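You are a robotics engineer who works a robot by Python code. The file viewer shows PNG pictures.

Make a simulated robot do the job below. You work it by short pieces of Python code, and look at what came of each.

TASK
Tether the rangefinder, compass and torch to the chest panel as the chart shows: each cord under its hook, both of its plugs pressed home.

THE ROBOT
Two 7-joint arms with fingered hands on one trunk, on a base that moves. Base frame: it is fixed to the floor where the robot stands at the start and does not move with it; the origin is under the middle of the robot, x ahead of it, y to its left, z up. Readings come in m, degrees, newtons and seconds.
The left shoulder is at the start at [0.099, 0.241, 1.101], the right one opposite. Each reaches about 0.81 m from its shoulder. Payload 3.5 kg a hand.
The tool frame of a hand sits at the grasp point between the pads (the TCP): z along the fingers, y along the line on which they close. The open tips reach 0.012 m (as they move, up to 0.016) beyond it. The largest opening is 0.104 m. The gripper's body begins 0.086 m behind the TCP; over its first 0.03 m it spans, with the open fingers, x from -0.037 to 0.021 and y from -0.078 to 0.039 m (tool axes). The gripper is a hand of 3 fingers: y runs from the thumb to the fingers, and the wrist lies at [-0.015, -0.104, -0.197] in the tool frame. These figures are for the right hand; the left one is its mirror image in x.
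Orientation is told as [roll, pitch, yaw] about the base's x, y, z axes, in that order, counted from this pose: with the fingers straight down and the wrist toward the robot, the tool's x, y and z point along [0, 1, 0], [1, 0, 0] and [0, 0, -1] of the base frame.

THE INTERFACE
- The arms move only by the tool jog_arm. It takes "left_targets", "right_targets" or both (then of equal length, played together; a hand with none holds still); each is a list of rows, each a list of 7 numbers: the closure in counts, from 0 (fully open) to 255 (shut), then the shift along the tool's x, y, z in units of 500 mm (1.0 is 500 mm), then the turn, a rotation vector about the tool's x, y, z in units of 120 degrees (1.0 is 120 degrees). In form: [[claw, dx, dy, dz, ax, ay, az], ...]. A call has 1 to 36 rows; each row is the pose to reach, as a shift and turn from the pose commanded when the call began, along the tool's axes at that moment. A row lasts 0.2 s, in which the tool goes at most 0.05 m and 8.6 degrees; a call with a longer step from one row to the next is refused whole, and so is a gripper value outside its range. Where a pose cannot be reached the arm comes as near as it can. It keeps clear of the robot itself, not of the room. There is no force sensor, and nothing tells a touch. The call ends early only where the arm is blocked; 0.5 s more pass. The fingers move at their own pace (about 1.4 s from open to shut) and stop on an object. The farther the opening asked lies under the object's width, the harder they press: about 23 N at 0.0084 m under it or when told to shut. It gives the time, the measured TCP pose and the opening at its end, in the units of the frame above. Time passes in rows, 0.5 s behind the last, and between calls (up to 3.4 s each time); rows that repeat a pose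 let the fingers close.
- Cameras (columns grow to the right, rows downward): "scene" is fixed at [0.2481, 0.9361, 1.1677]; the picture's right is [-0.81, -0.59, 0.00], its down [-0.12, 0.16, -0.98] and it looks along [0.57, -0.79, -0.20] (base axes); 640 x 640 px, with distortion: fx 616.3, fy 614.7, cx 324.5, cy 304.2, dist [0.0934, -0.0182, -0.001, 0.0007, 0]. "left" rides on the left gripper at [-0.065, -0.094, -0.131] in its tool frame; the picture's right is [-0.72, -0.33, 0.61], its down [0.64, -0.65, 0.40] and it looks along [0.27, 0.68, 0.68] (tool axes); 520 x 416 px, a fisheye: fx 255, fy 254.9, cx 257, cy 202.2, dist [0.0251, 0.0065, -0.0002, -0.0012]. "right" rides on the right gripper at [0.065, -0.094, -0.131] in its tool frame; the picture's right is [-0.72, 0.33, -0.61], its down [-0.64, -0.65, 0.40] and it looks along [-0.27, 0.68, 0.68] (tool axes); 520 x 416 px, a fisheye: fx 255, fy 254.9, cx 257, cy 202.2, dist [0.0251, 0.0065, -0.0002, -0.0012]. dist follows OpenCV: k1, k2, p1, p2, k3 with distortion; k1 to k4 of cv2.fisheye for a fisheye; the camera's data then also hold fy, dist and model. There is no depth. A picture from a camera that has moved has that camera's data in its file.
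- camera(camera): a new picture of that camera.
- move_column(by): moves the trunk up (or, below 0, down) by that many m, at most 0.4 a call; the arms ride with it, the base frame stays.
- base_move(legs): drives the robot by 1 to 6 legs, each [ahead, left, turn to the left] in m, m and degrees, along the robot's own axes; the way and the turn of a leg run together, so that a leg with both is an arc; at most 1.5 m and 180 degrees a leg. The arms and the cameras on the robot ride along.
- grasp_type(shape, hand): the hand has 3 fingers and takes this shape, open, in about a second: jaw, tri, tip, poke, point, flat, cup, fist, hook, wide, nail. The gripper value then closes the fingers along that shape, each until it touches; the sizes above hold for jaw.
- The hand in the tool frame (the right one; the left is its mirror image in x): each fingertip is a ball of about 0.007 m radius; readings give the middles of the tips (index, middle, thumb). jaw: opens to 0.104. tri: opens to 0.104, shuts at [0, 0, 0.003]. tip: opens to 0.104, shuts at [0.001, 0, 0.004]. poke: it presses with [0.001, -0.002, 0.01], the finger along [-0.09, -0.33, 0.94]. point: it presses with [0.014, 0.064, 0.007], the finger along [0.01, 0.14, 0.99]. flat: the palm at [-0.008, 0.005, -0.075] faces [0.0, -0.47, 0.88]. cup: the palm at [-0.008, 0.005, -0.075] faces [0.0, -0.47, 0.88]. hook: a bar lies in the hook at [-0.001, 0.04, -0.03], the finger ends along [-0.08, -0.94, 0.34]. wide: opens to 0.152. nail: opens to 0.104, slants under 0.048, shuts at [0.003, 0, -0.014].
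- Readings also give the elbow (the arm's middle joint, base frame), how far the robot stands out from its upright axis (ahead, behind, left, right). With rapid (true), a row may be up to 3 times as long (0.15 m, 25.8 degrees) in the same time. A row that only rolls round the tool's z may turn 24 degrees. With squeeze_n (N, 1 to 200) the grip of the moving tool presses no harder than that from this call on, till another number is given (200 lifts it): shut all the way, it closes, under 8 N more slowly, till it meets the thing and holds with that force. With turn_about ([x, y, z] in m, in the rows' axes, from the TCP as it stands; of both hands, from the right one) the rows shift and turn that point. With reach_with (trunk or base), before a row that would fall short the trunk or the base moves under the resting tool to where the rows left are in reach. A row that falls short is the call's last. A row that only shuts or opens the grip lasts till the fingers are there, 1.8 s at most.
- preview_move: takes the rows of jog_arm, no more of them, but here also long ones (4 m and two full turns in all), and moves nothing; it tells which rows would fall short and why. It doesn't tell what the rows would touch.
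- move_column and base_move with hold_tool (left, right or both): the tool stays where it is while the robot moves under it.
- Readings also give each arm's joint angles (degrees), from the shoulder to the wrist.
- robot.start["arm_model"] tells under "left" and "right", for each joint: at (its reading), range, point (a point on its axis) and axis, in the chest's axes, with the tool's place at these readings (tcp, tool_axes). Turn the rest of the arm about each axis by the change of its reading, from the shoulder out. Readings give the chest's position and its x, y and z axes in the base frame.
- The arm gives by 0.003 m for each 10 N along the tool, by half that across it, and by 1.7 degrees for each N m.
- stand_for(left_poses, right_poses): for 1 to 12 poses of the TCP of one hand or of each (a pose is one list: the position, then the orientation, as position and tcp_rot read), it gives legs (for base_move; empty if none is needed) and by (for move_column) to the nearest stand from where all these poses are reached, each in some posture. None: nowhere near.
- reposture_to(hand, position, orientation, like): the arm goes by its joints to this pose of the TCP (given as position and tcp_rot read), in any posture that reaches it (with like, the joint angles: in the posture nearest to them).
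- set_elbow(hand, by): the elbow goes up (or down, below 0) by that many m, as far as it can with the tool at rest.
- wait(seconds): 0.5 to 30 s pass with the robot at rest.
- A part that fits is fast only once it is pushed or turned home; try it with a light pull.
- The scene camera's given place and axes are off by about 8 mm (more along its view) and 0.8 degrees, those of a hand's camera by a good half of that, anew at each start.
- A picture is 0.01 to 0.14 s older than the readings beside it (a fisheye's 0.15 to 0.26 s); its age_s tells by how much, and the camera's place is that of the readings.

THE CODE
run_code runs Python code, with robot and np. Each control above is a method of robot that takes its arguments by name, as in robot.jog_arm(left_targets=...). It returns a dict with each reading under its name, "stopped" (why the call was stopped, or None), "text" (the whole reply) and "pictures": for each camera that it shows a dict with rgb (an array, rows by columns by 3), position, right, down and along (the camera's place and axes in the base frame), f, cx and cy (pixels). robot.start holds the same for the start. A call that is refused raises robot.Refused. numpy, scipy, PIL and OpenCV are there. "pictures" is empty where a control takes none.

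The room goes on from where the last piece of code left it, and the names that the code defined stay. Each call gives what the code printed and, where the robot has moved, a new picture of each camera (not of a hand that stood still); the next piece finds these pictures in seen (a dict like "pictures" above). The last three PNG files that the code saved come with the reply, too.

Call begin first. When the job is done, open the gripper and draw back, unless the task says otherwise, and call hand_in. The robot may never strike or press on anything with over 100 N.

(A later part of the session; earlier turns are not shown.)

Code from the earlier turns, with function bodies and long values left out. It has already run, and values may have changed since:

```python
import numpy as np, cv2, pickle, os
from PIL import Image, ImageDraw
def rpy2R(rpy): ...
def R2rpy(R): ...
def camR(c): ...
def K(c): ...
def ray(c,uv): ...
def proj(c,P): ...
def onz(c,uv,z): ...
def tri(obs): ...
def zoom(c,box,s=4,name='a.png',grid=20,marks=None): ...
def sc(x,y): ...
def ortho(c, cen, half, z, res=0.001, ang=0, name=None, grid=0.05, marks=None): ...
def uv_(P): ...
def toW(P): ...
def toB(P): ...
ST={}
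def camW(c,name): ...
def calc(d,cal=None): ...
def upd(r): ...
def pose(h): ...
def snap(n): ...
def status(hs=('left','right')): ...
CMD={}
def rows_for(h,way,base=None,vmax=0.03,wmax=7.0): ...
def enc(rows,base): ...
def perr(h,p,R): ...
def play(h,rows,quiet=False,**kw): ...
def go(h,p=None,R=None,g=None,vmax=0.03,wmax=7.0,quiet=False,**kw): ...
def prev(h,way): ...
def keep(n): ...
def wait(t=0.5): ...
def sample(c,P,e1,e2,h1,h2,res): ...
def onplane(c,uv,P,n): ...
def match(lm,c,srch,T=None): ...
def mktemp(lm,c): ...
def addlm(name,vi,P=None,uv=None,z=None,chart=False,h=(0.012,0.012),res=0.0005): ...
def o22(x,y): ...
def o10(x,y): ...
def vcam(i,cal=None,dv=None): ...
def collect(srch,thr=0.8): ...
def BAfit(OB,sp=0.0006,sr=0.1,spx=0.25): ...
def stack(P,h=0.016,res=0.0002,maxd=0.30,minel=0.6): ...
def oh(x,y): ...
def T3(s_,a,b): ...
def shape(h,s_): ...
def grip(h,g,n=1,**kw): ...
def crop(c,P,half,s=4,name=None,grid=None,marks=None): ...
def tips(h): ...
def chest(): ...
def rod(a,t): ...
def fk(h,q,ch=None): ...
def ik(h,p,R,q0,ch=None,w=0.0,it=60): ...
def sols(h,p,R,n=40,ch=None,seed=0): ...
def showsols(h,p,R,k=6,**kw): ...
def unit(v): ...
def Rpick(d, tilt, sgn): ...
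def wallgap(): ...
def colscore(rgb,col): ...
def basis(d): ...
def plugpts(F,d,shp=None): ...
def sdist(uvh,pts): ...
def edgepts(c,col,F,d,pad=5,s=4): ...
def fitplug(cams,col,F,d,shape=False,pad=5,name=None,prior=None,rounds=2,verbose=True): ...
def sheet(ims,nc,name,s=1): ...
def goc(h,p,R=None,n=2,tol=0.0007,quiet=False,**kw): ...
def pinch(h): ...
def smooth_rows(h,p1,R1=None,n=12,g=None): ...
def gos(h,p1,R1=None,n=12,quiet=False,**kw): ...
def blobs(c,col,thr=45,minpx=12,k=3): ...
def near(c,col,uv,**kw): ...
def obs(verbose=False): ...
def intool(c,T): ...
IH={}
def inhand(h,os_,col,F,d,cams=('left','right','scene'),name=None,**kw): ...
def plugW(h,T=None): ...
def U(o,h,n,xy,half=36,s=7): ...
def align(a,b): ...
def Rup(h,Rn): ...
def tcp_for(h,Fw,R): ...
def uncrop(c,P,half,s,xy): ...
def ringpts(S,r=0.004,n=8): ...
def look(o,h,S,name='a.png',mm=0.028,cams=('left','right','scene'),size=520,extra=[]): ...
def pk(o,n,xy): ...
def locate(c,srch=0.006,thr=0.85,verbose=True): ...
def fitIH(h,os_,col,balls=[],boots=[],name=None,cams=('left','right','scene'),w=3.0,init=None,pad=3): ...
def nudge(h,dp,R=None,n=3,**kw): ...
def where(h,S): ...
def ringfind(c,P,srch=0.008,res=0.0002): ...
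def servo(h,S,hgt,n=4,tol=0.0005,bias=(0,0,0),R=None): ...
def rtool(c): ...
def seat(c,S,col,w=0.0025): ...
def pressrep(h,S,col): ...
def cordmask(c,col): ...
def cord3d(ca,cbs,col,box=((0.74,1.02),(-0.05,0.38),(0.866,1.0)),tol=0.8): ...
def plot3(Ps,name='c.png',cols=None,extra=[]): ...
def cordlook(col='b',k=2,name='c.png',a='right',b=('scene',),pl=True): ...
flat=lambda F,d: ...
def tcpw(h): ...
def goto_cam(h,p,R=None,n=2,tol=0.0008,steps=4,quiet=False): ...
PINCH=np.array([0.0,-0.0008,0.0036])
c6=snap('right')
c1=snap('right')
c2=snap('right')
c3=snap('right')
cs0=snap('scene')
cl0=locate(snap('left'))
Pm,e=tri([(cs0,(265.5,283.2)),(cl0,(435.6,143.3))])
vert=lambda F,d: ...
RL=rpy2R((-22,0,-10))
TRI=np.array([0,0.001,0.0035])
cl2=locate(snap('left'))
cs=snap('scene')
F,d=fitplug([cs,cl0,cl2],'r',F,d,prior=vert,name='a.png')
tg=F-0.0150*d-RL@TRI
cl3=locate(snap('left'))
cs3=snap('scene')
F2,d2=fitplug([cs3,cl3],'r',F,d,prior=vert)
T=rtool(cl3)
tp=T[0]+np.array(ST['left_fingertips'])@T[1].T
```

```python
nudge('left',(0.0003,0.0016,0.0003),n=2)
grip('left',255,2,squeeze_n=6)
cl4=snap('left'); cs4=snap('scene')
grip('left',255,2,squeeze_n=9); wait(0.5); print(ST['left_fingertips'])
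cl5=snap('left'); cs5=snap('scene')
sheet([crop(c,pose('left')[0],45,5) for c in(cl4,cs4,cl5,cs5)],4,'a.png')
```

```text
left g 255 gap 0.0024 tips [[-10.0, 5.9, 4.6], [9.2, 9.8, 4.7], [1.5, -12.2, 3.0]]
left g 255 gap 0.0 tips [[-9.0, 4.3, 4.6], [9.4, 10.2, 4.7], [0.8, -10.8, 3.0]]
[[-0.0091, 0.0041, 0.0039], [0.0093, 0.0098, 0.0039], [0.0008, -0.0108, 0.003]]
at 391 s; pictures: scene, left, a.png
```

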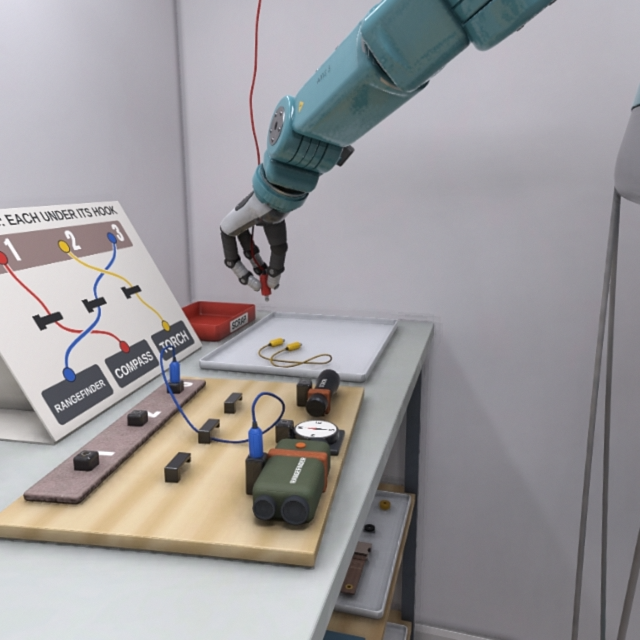

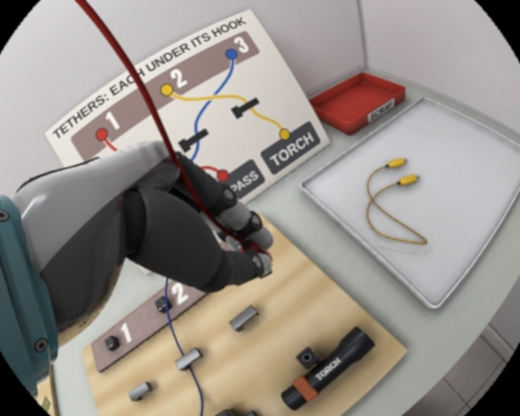

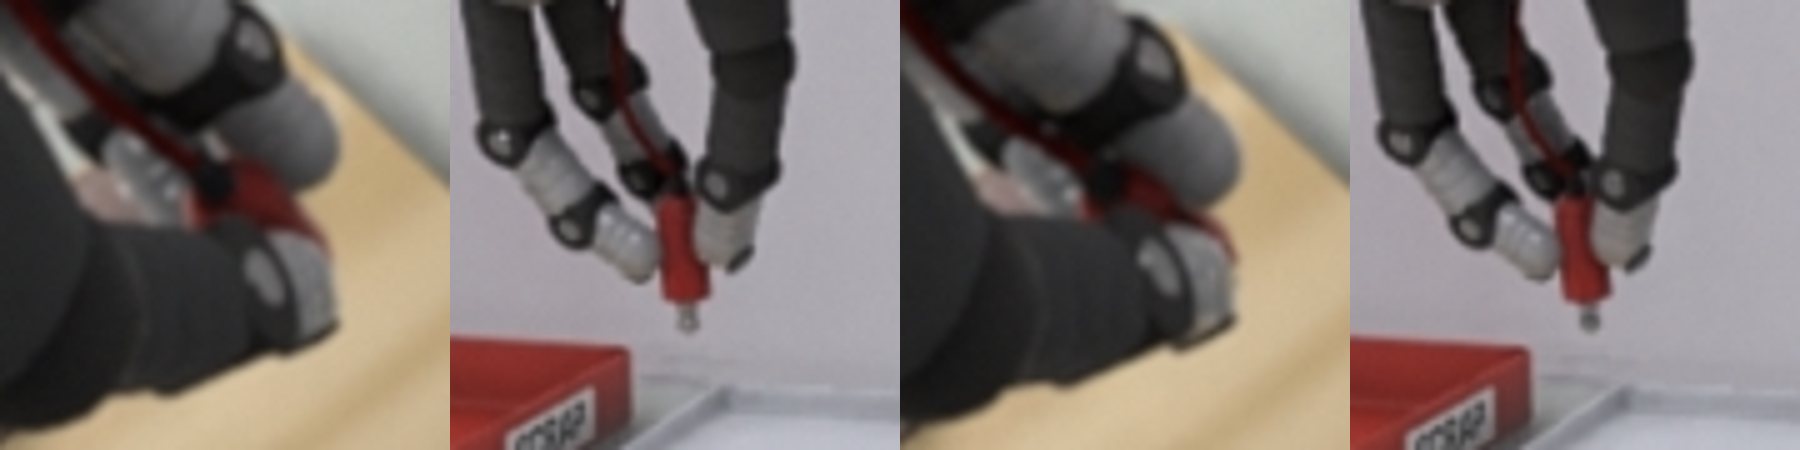

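```python
gos('left',(0.85,0.08,1.10),n=8)
gos('right',(0.88,-0.12,1.33),n=10)
gos('left',(0.84,0.16,1.22),rpy2R((-10,-10,-15)),n=10); print(ST['left_fingertips'])
gos('right',(0.86,-0.08,1.17),rpy2R((0,-5,10)),n=10)
o=obs(); print(o['tipsleft']*1000)
sheet([crop(o[n],o['Tleft'][0],40,6) for n in('left','right','scene')],3,'a.png')
```

```text
left at [0.85   0.0798 1.1015] err mm [ 0.  -0.2  1.5] deg [ 0.2 -0.2 -0.2] gap 0.001 elb [0.6  0.4  1.33] q [ 60  10 -82  68  40 -43  66]
right at [ 0.8786 -0.1194  1.3306] err mm [-1.4  0.6  0.6] deg [-0.2  0.2 -0.2] gap 0.0055 elb [ 0.55 -0.29  1.38] q [ 60  41 -46 106  28 -87  52]
left at [0.8391 0.1595 1.2208] err mm [-0.9 -0.5  0.8] deg [ 0.1 -0.2 -0.3] gap 0.001 elb [0.6  0.49 1.38] q [ 69  28 -80  99  35 -60  66]
[[-0.0091, 0.0041, 0.0039], [0.0093, 0.0098, 0.0039], [0.0008, -0.0108, 0.003]]
right at [ 0.8594 -0.08    1.1701] err mm [-0.6 -0.   0.1] deg [-0.2  0.3 -0. ] gap 0.0055 elb [ 0.52 -0.28  1.33] q [ 47  41 -52  97  36 -64  36]
[[ -9.1   4.1   3.9]
 [  9.3   9.8   3.9]
 [  0.8 -10.8   3. ]]
at 401 s; pictures: scene, right, left, a.png
```

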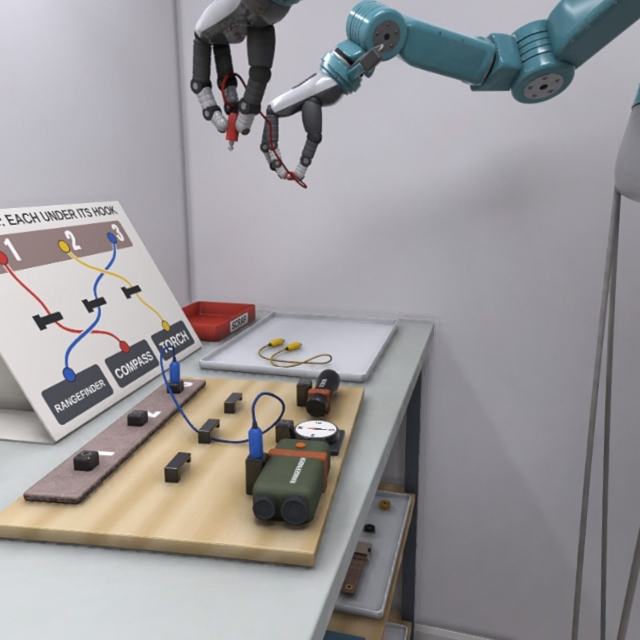

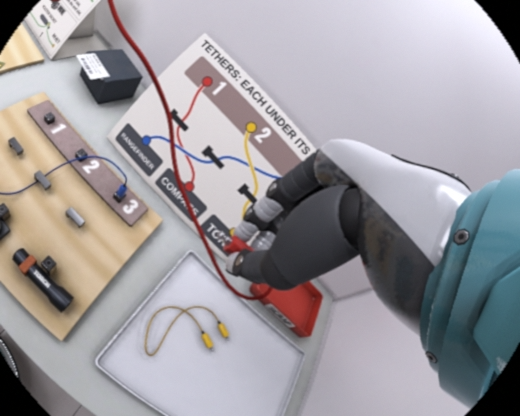

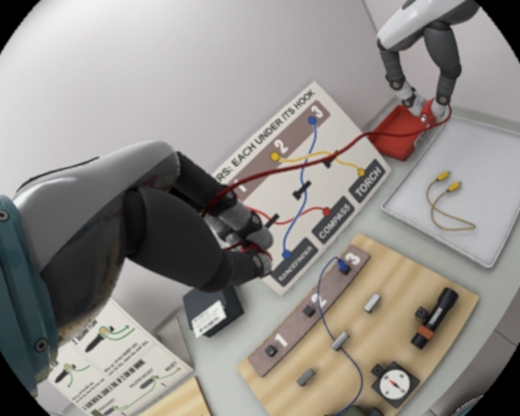

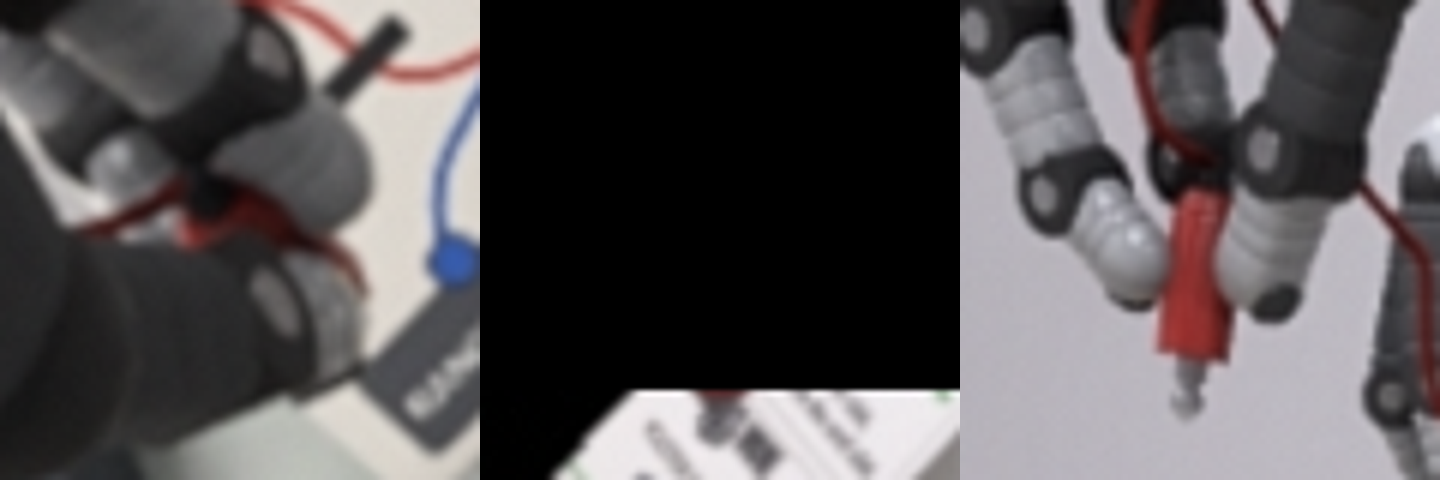

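```python
gos('right',(0.87,-0.05,1.12),rpy2R((20,-5,5)),n=8)
gos('left',(0.86,0.09,1.33),rpy2R((0,-20,-20)),n=12); print(ST['left_fingertips'])
gos('right',(0.87,-0.02,1.08),n=6)
o=obs(); print(o['tipsleft']*1000,o['tipsright']*1000); status()
zoom(o['scene'],(180,0,400,300),4,'a.png',None)
```

```text
right at [ 0.8686 -0.0506  1.1197] err mm [-1.4 -0.6 -0.3] deg [-0.   0.4  0. ] gap 0.0055 elb [ 0.51 -0.27  1.31] q [ 40  37 -48  84  47 -46  34]
left at [0.8603 0.0908 1.3303] err mm [0.3 0.8 0.3] deg [-0.2 -0.2 -0.1] gap 0.001 elb [0.63 0.43 1.44] q [ 81  15 -79  96  31 -70  64]
[[-0.0091, 0.0041, 0.0039], [0.0093, 0.0098, 0.0039], [0.0008, -0.0108, 0.003]]
right at [ 0.8688 -0.0192  1.0815] err mm [-1.2  0.8  1.5] deg [-0.1  0.4 -0. ] gap 0.0055 elb [ 0.51 -0.24  1.28] q [ 38  31 -49  79  42 -42  36]
[[ -9.1   4.1   3.9]
 [  9.3   9.8   3.9]
 [  0.8 -10.8   3. ]] [[  5.3   8.4   4.4]
 [ -9.9   9.3   4.3]
 [  0.9 -13.6   3.5]]
left [0.8602 0.0907 1.3302] rpy [ -0.2 -20.3 -20.1] gap 0.0009 tri elb [0.633 0.427 1.437] q [80.6, 15.1, -79.0, 95.8, 31.1, -70.0, 64.4]
right [ 0.8688 -0.0192  1.0815] rpy [19.9 -4.6  5. ] gap 0.0055 jaw elb [ 0.51  -0.242  1.282] q [38.1, 31.4, -49.3, 79.4, 41.6, -42.4, 36.1]
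t 407.5 base [0.3119 0.1365] -0.2 chest [0.3136 0.137  1.4846] travel [-0.579, 0.175]
at 408 s; pictures: scene, right, left, a.png
```

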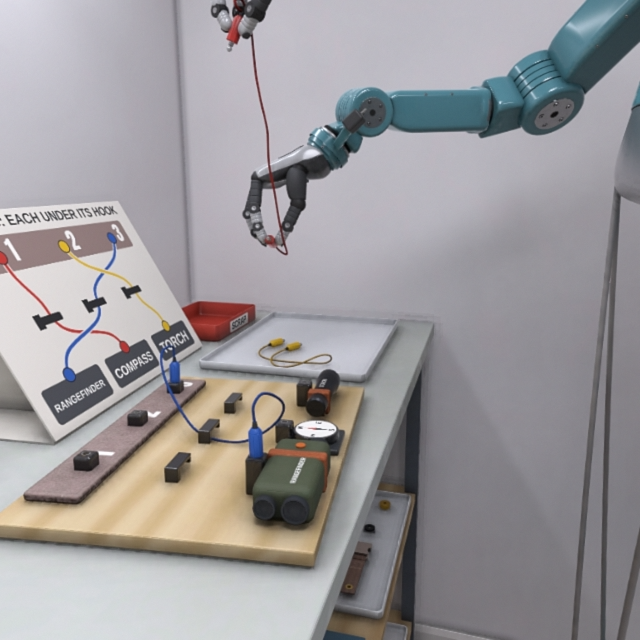

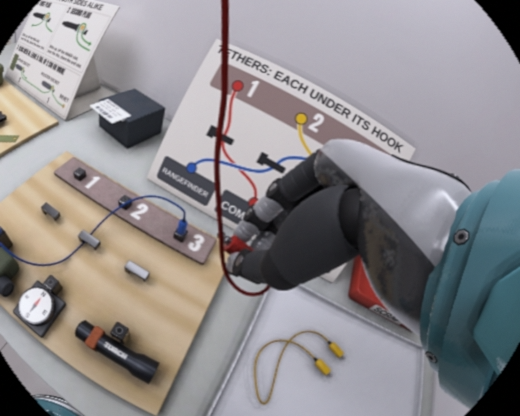

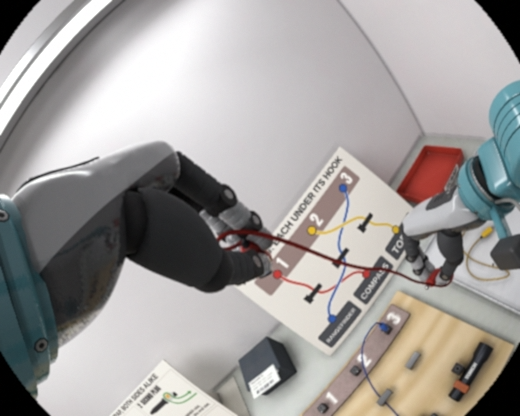

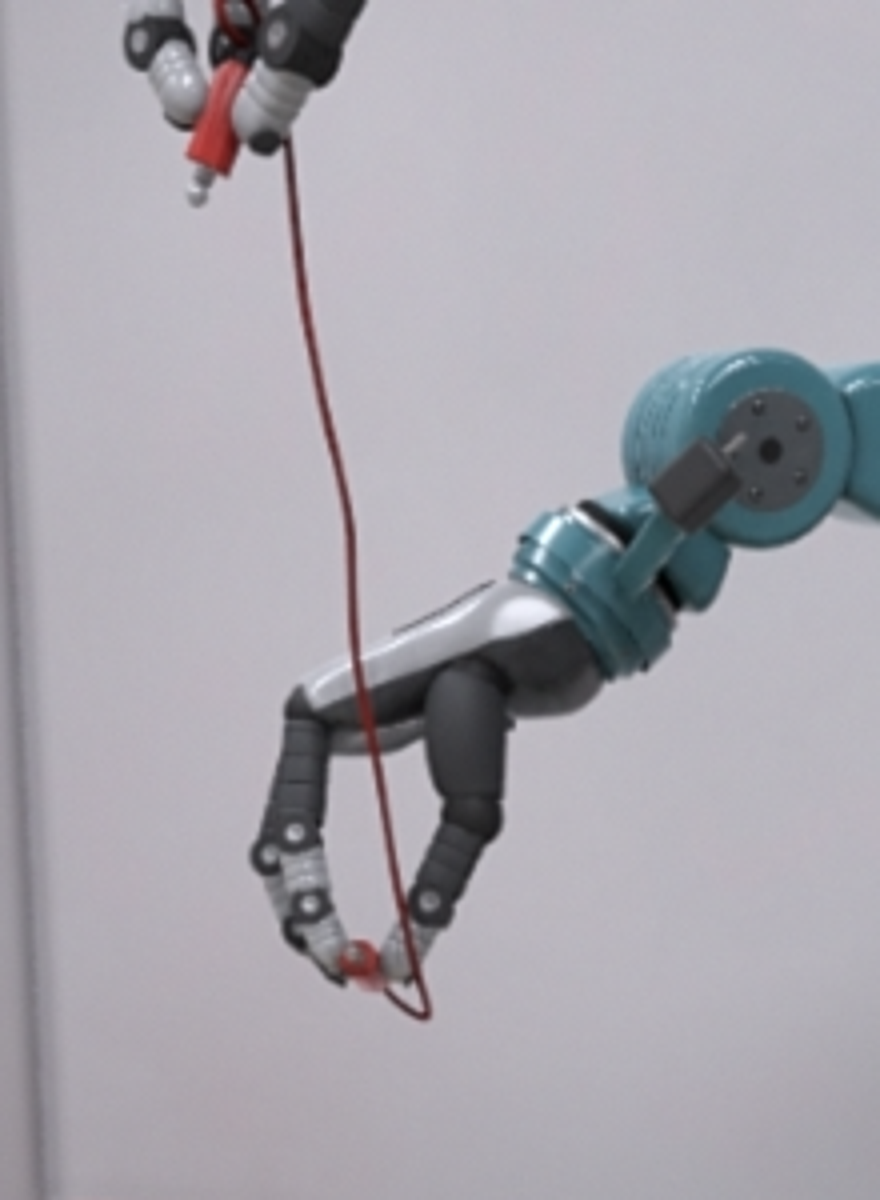

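```python
import inspect,os
print(os.getcwd(), os.listdir('.')[:60])
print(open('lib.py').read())
status()
```

```text
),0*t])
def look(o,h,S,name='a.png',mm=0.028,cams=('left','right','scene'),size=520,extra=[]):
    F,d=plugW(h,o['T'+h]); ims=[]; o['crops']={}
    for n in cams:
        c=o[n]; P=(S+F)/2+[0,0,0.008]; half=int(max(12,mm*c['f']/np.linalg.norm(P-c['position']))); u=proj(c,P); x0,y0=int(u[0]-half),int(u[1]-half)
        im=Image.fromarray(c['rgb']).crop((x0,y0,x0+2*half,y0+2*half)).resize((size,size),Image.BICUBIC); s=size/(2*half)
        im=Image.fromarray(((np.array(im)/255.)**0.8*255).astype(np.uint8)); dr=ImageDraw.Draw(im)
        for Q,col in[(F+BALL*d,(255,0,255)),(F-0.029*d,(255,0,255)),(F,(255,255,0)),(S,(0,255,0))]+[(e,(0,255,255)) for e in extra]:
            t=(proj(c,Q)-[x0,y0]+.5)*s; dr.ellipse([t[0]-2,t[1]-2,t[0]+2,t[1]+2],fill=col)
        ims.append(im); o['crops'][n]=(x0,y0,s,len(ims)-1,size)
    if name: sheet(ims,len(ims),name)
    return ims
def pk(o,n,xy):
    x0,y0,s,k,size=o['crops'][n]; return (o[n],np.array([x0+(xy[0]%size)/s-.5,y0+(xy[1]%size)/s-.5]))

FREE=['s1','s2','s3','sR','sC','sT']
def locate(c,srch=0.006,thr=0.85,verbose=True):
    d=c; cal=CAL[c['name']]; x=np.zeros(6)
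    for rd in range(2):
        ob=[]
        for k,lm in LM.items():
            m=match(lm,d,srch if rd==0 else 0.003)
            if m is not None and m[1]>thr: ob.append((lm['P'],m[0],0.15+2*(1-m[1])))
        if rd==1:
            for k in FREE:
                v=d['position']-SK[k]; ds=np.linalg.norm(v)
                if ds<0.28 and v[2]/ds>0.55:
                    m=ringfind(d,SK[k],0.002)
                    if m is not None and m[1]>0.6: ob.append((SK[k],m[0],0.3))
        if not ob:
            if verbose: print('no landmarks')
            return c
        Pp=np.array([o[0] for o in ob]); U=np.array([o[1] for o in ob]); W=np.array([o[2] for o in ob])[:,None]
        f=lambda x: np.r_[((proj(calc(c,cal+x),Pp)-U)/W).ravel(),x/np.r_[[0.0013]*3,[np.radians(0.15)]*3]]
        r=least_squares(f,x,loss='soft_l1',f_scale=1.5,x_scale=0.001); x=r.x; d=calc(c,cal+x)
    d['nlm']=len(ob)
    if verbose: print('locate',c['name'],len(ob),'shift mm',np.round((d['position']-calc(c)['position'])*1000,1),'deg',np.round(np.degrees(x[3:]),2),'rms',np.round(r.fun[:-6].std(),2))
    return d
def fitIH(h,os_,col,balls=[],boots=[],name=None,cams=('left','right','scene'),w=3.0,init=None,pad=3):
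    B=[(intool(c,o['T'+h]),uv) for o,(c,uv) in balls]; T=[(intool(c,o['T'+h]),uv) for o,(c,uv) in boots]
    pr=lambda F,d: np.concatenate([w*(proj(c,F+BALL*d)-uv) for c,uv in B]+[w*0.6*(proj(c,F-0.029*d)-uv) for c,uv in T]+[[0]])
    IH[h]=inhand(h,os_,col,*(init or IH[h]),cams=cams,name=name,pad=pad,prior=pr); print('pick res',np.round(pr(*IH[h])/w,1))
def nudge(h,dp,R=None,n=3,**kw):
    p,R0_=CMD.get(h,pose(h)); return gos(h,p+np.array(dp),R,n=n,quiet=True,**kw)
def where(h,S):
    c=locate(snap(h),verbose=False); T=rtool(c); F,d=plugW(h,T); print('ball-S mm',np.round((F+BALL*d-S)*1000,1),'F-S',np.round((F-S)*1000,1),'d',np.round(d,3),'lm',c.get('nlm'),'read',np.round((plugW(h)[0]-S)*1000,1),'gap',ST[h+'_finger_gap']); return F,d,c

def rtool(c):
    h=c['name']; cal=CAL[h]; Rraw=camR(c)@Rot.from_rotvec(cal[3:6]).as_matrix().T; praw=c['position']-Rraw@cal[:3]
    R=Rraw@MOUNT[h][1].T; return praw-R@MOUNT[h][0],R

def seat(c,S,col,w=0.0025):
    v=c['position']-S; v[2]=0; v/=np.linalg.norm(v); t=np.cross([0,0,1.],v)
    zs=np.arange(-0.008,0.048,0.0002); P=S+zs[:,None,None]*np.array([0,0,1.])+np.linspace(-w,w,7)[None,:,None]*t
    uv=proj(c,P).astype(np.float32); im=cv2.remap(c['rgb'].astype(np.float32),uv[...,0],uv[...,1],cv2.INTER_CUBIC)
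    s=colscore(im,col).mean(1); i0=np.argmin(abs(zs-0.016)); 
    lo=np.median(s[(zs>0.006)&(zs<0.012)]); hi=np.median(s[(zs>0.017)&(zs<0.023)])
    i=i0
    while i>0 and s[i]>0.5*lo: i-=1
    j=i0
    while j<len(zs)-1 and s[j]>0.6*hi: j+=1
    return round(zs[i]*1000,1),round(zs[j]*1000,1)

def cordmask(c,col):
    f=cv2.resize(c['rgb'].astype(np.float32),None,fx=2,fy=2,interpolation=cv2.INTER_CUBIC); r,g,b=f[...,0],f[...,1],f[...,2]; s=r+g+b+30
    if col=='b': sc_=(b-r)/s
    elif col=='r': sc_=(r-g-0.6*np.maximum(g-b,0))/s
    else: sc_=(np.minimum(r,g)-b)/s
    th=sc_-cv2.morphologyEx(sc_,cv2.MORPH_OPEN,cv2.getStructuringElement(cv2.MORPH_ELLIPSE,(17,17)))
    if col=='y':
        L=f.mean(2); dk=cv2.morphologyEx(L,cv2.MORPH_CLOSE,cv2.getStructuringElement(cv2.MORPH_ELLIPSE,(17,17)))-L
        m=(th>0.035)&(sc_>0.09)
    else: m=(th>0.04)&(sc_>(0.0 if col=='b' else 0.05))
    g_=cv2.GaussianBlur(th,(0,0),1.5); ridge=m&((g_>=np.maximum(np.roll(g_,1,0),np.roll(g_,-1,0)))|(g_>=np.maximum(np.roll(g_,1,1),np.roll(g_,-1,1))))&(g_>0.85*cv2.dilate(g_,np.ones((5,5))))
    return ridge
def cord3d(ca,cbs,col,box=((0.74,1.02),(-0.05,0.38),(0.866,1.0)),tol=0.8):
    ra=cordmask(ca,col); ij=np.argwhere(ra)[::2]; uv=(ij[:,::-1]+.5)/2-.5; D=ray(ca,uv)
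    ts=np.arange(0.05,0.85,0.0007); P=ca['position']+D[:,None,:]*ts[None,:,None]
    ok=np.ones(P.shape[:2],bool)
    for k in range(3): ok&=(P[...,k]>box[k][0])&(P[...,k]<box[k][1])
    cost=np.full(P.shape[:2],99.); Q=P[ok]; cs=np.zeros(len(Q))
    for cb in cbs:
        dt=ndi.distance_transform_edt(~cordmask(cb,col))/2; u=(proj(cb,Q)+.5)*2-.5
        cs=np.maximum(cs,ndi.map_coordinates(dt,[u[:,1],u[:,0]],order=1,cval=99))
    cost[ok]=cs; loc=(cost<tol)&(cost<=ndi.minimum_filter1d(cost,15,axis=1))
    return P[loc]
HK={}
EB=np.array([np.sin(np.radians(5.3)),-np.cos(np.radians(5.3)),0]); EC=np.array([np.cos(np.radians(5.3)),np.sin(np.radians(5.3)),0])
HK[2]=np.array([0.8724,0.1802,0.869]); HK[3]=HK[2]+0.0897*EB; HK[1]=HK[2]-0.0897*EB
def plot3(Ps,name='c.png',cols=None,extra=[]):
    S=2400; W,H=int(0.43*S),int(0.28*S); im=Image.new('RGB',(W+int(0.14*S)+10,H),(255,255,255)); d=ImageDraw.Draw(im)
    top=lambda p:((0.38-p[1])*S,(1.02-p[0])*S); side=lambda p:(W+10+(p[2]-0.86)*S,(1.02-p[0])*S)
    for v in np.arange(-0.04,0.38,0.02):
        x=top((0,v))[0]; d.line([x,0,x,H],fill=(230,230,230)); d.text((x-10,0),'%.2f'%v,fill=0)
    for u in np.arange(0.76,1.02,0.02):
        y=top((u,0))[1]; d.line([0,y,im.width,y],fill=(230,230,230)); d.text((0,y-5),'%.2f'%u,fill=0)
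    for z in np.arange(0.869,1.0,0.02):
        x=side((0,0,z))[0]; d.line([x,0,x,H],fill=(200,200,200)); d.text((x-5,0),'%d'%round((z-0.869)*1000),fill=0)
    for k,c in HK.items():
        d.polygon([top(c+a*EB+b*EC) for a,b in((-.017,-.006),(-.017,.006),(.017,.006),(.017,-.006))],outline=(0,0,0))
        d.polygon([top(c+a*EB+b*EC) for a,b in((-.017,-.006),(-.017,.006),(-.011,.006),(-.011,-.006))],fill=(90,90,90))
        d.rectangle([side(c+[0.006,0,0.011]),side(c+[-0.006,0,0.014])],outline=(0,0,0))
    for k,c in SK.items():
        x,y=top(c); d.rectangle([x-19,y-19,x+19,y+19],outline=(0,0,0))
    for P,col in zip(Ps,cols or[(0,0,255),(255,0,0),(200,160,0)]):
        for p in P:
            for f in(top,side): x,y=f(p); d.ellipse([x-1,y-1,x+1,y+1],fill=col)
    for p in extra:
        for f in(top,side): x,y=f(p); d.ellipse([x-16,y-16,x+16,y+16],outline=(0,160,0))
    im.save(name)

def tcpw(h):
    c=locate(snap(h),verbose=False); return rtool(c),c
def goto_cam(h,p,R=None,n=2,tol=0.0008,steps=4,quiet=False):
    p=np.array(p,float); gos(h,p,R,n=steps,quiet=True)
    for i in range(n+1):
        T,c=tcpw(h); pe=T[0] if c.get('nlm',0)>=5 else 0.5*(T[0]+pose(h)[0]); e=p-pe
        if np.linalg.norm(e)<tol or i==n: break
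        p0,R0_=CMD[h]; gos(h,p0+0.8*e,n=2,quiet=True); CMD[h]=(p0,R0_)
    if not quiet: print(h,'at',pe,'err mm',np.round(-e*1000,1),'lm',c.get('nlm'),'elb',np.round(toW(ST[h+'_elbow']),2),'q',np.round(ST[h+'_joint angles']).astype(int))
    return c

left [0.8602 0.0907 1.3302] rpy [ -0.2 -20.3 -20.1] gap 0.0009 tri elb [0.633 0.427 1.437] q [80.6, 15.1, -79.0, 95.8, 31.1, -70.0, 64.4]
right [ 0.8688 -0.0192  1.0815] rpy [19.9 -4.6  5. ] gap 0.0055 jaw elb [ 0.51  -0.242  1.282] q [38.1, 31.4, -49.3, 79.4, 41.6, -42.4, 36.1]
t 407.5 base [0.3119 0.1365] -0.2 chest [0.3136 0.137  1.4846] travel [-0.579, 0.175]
at 408 s; pictures: none, as the robot has not moved
```

```python
o=obs()
Image.fromarray(o['scene']['rgb']).resize((960,960),Image.BICUBIC).save('a.png')
Image.fromarray(o['left']['rgb']).resize((1040,832),Image.BICUBIC).save('b.png')
Image.fromarray(o['right']['rgb']).resize((1040,832),Image.BICUBIC).save('c.png')
print(PINCH,TRI,IH)
```

```text
[ 0.     -0.0008  0.0036] [0.     0.001  0.0035] {'left': (array([-0.0004,  0.0019,  0.0182]), array([ 0.1127, -0.1792,  0.9773])), 'right': (array([-0.0114, -0.0003,  0.015 ]), array([-0.7435, -0.0397,  0.6675]))}
at 408 s; pictures: a.png, b.png, c.png
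```

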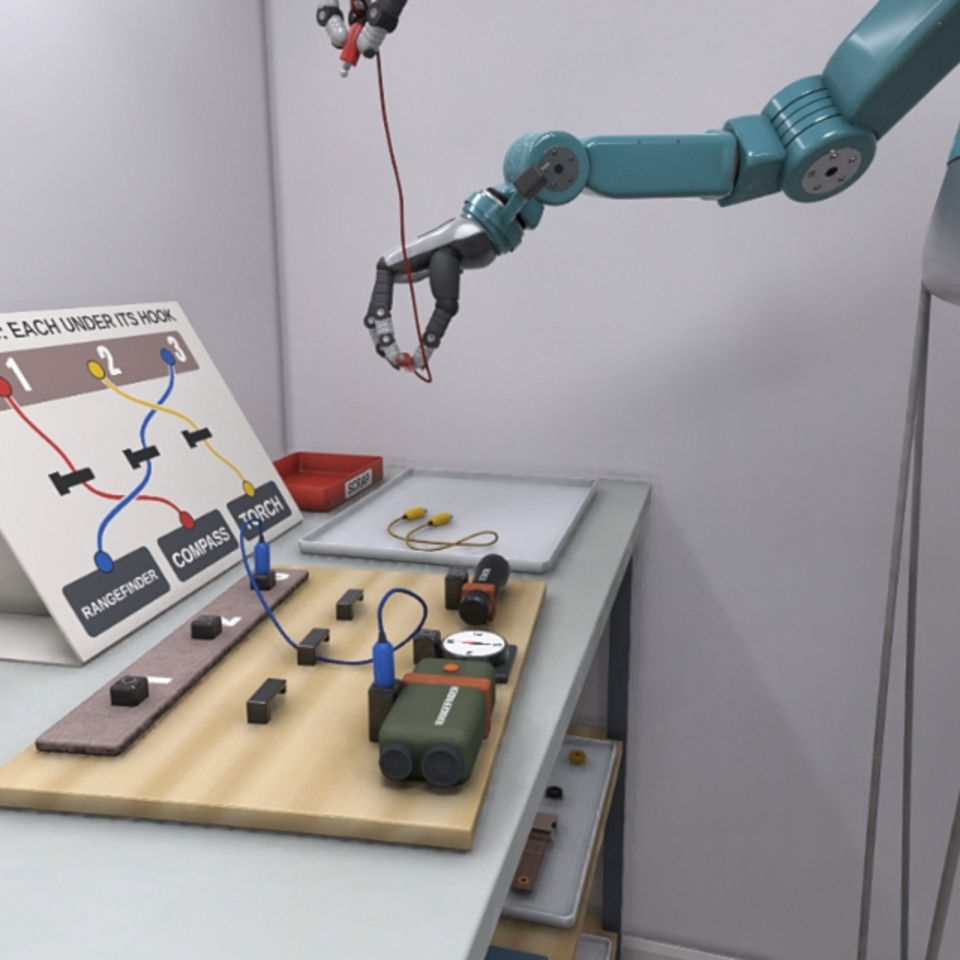

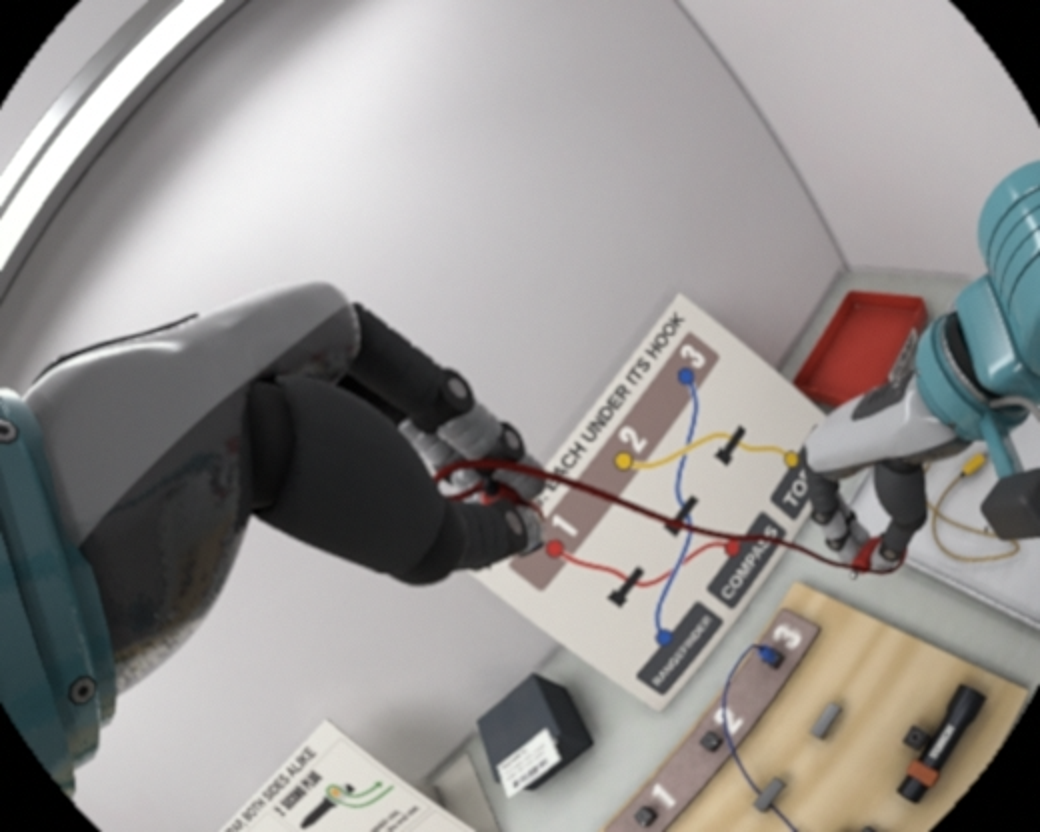

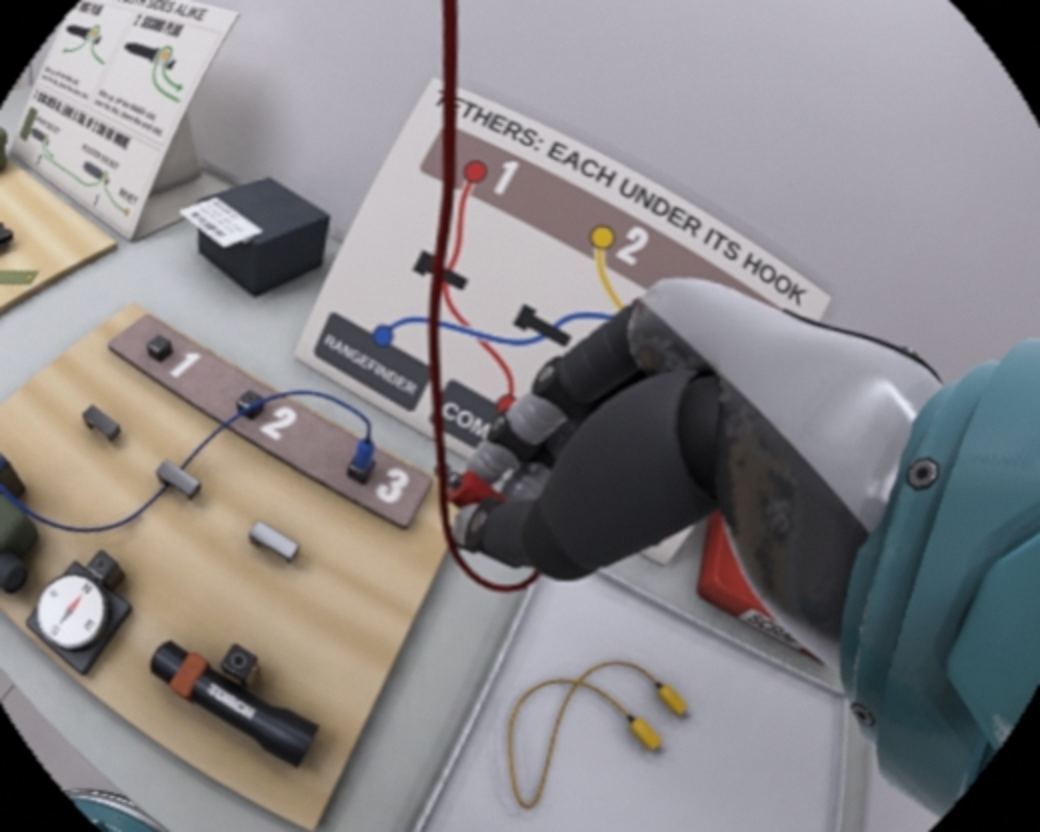

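```python
gos('right',[0.865,0.035,1.058],rpy2R([25,-5,5]),n=8)
grip('right',140)
wait(1.0)
gos('right',[0.85,-0.06,1.08],rpy2R([30,-5,5]),n=10)
wait(3)
o=obs()
Image.fromarray(o['scene']['rgb']).resize((960,960),Image.BICUBIC).save('a.png')
Image.fromarray(o['left']['rgb']).resize((1040,832),Image.BICUBIC).save('b.png')
Image.fromarray(o['right']['rgb']).resize((1040,832),Image.BICUBIC).save('c.png')
print(o['tipsleft']*1000)
```

```text
right at [0.8625 0.0341 1.0588] err mm [-2.5 -0.9  0.8] deg [-0.4  0.4  0.1] gap 0.0055 elb [ 0.52 -0.21  1.27] q [ 37  25 -51  74  40 -38  38]
right g 140 gap 0.0466 tips [[6.8, 29.6, 3.8], [-10.9, 30.6, 3.7], [0.2, -32.0, 2.9]]
right at [ 0.8476 -0.0594  1.0794] err mm [-2.4  0.6 -0.6] deg [-0.4  0.2 -0. ] gap 0.0468 elb [ 0.48 -0.28  1.29] q [ 35  40 -49  79  65 -33  22]
[[ -9.1   4.1   6.1]
 [  8.3  10.4   5. ]
 [  0.8 -10.1   3.7]]
at 417 s; pictures: scene, right, a.png, b.png, c.png
```

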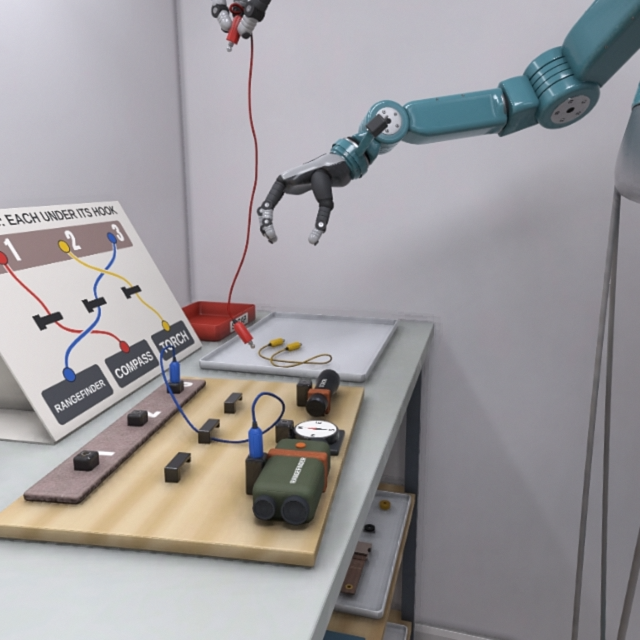

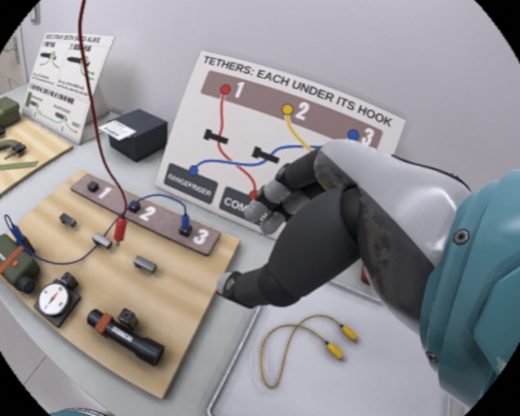

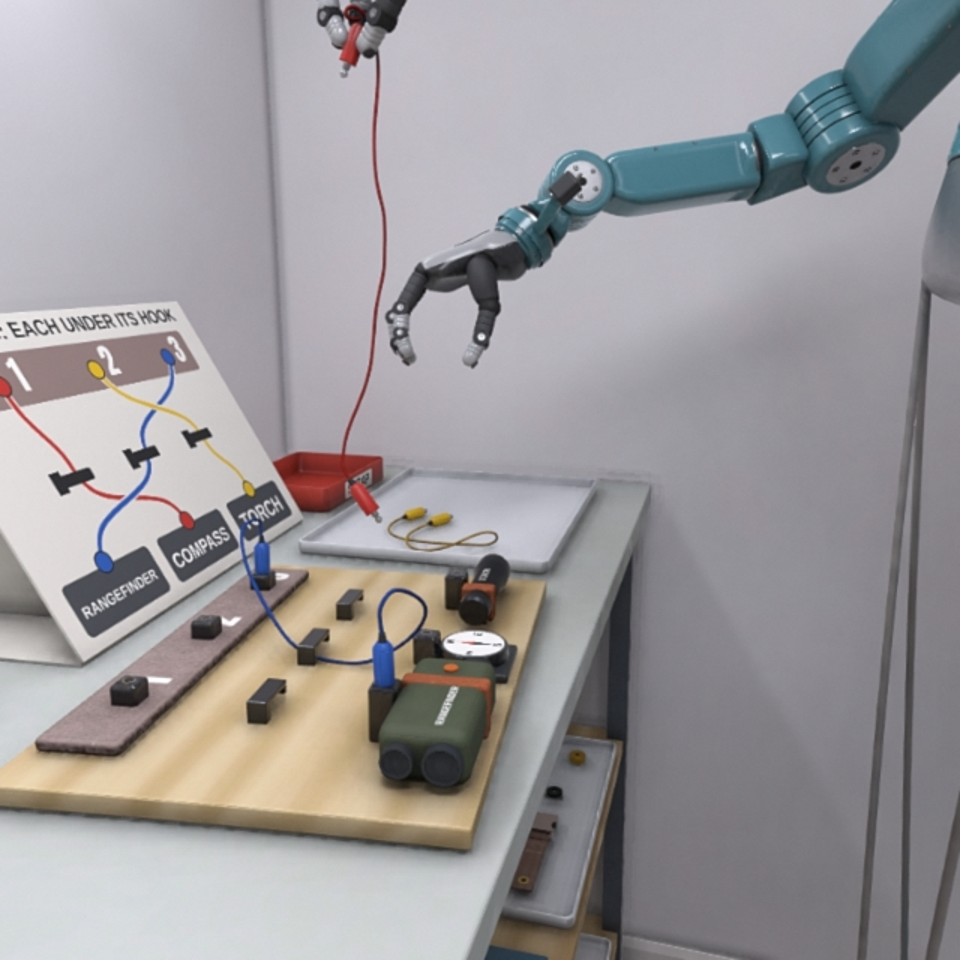

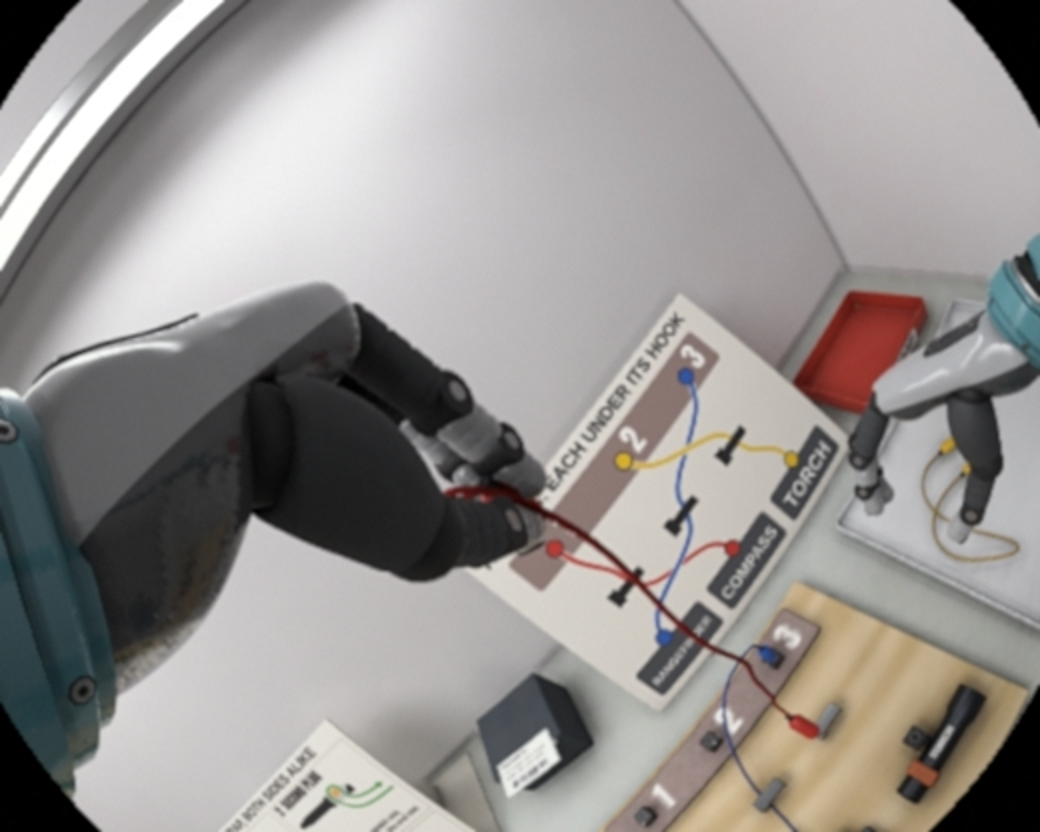

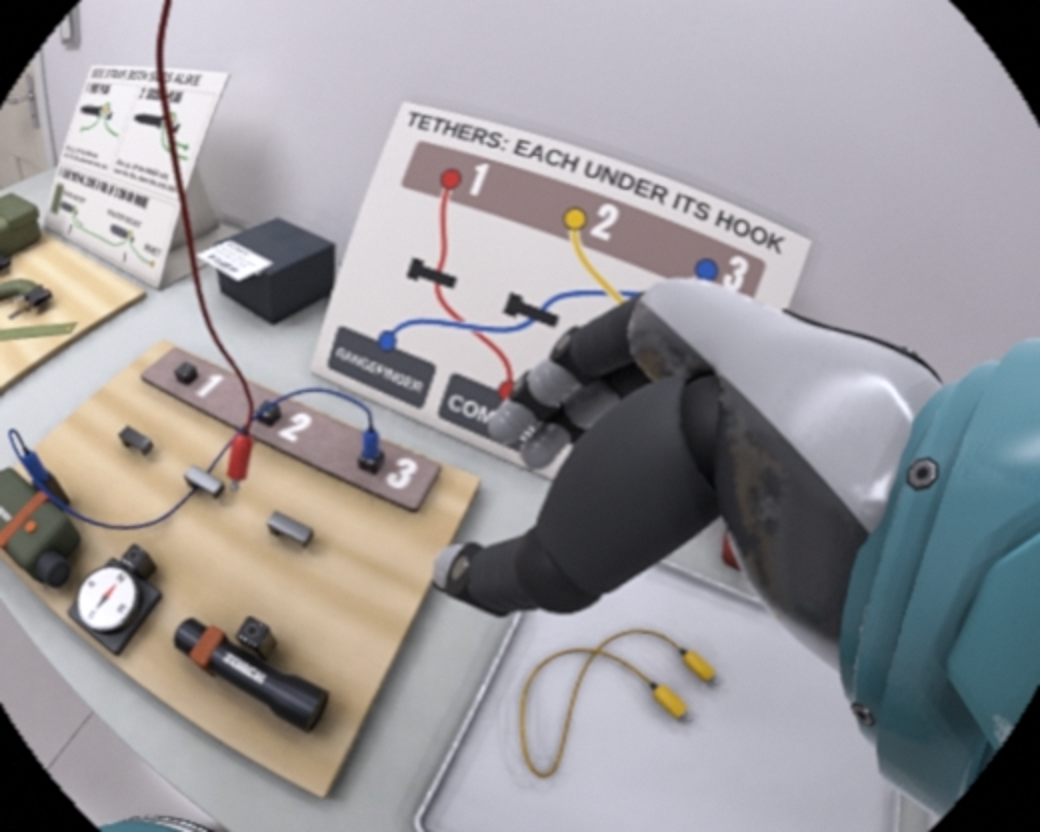

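```python
def dangle(o,col,us,name='a.png',d0=(0,0,-1),cams=('scene','right','left')):
    ob=[(o[n],near(o[n],col,np.array(u),k=5 if n!='left' else 3)) for n,u in zip(cams,us)]
    M,res=tri(ob); print('mid',M,res)
    d0=unit(d0); return fitplug([o[n] for n in cams],col,M+0.0125*d0,d0,name=name,rounds=3)
wait(3); o=obs(); print(o['tipsleft']*1000)
F,d=dangle(o,'r',[(243,333),(119,229),(402,363)],d0=(-0.5,-0.3,-0.8))
Pc=cord3d(o['scene'],[o['right'],o['left']],'r',box=((0.78,0.95),(0.0,0.2),(0.95,1.2)),tol=1.0)
for z in np.arange(0.98,1.2,0.01):
    m=abs(Pc[:,2]-z)<0.005
    if m.any(): print(round(z,2),np.median(Pc[m],0),m.sum())
c=o['scene']; u=proj(c,o['Tleft'][0]); zoom(c,(u[0]-45,0,u[0]+45,90),8,'b.png',None)
```

```text
[[ -9.1   4.1   6.1]
 [  8.3  10.4   5. ]
 [  0.8 -10.1   3.7]]
mid [0.8556 0.0869 0.9729] [ 0.3  0.2 -0.2 -0.1 -0.3 -0.5]
plug r F [0.8486 0.0859 0.962 ] d [-0.566 -0.071 -0.821] mid [0.8557 0.0868 0.9723] n 3 med [0.19 0.23 0.41] 
0.98 [0.8572 0.0856 0.9782] 10
0.99 [0.8702 0.0887 0.9923] 5
1.0 [0.8744 0.0888 0.9992] 9
1.01 [0.8739 0.0878 1.0103] 4
1.02 [0.8729 0.0881 1.0188] 2
1.08 [0.8526 0.0846 1.0849] 1
1.09 [0.8521 0.0843 1.0891] 10
1.1 [0.851  0.0842 1.0996] 9
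1.11 [0.8504 0.0838 1.1099] 9
1.12 [0.8497 0.0832 1.1196] 9
1.13 [0.8491 0.0824 1.1297] 10
1.14 [0.8474 0.0812 1.1399] 9
1.15 [0.8458 0.0795 1.1499] 9
1.16 [0.8442 0.0792 1.1606] 8
1.17 [0.8436 0.0792 1.17  ] 10
1.18 [0.8428 0.0805 1.1787] 9
1.19 [0.8425 0.0821 1.1901] 9
at 422 s; pictures: scene, a.png, b.png
```

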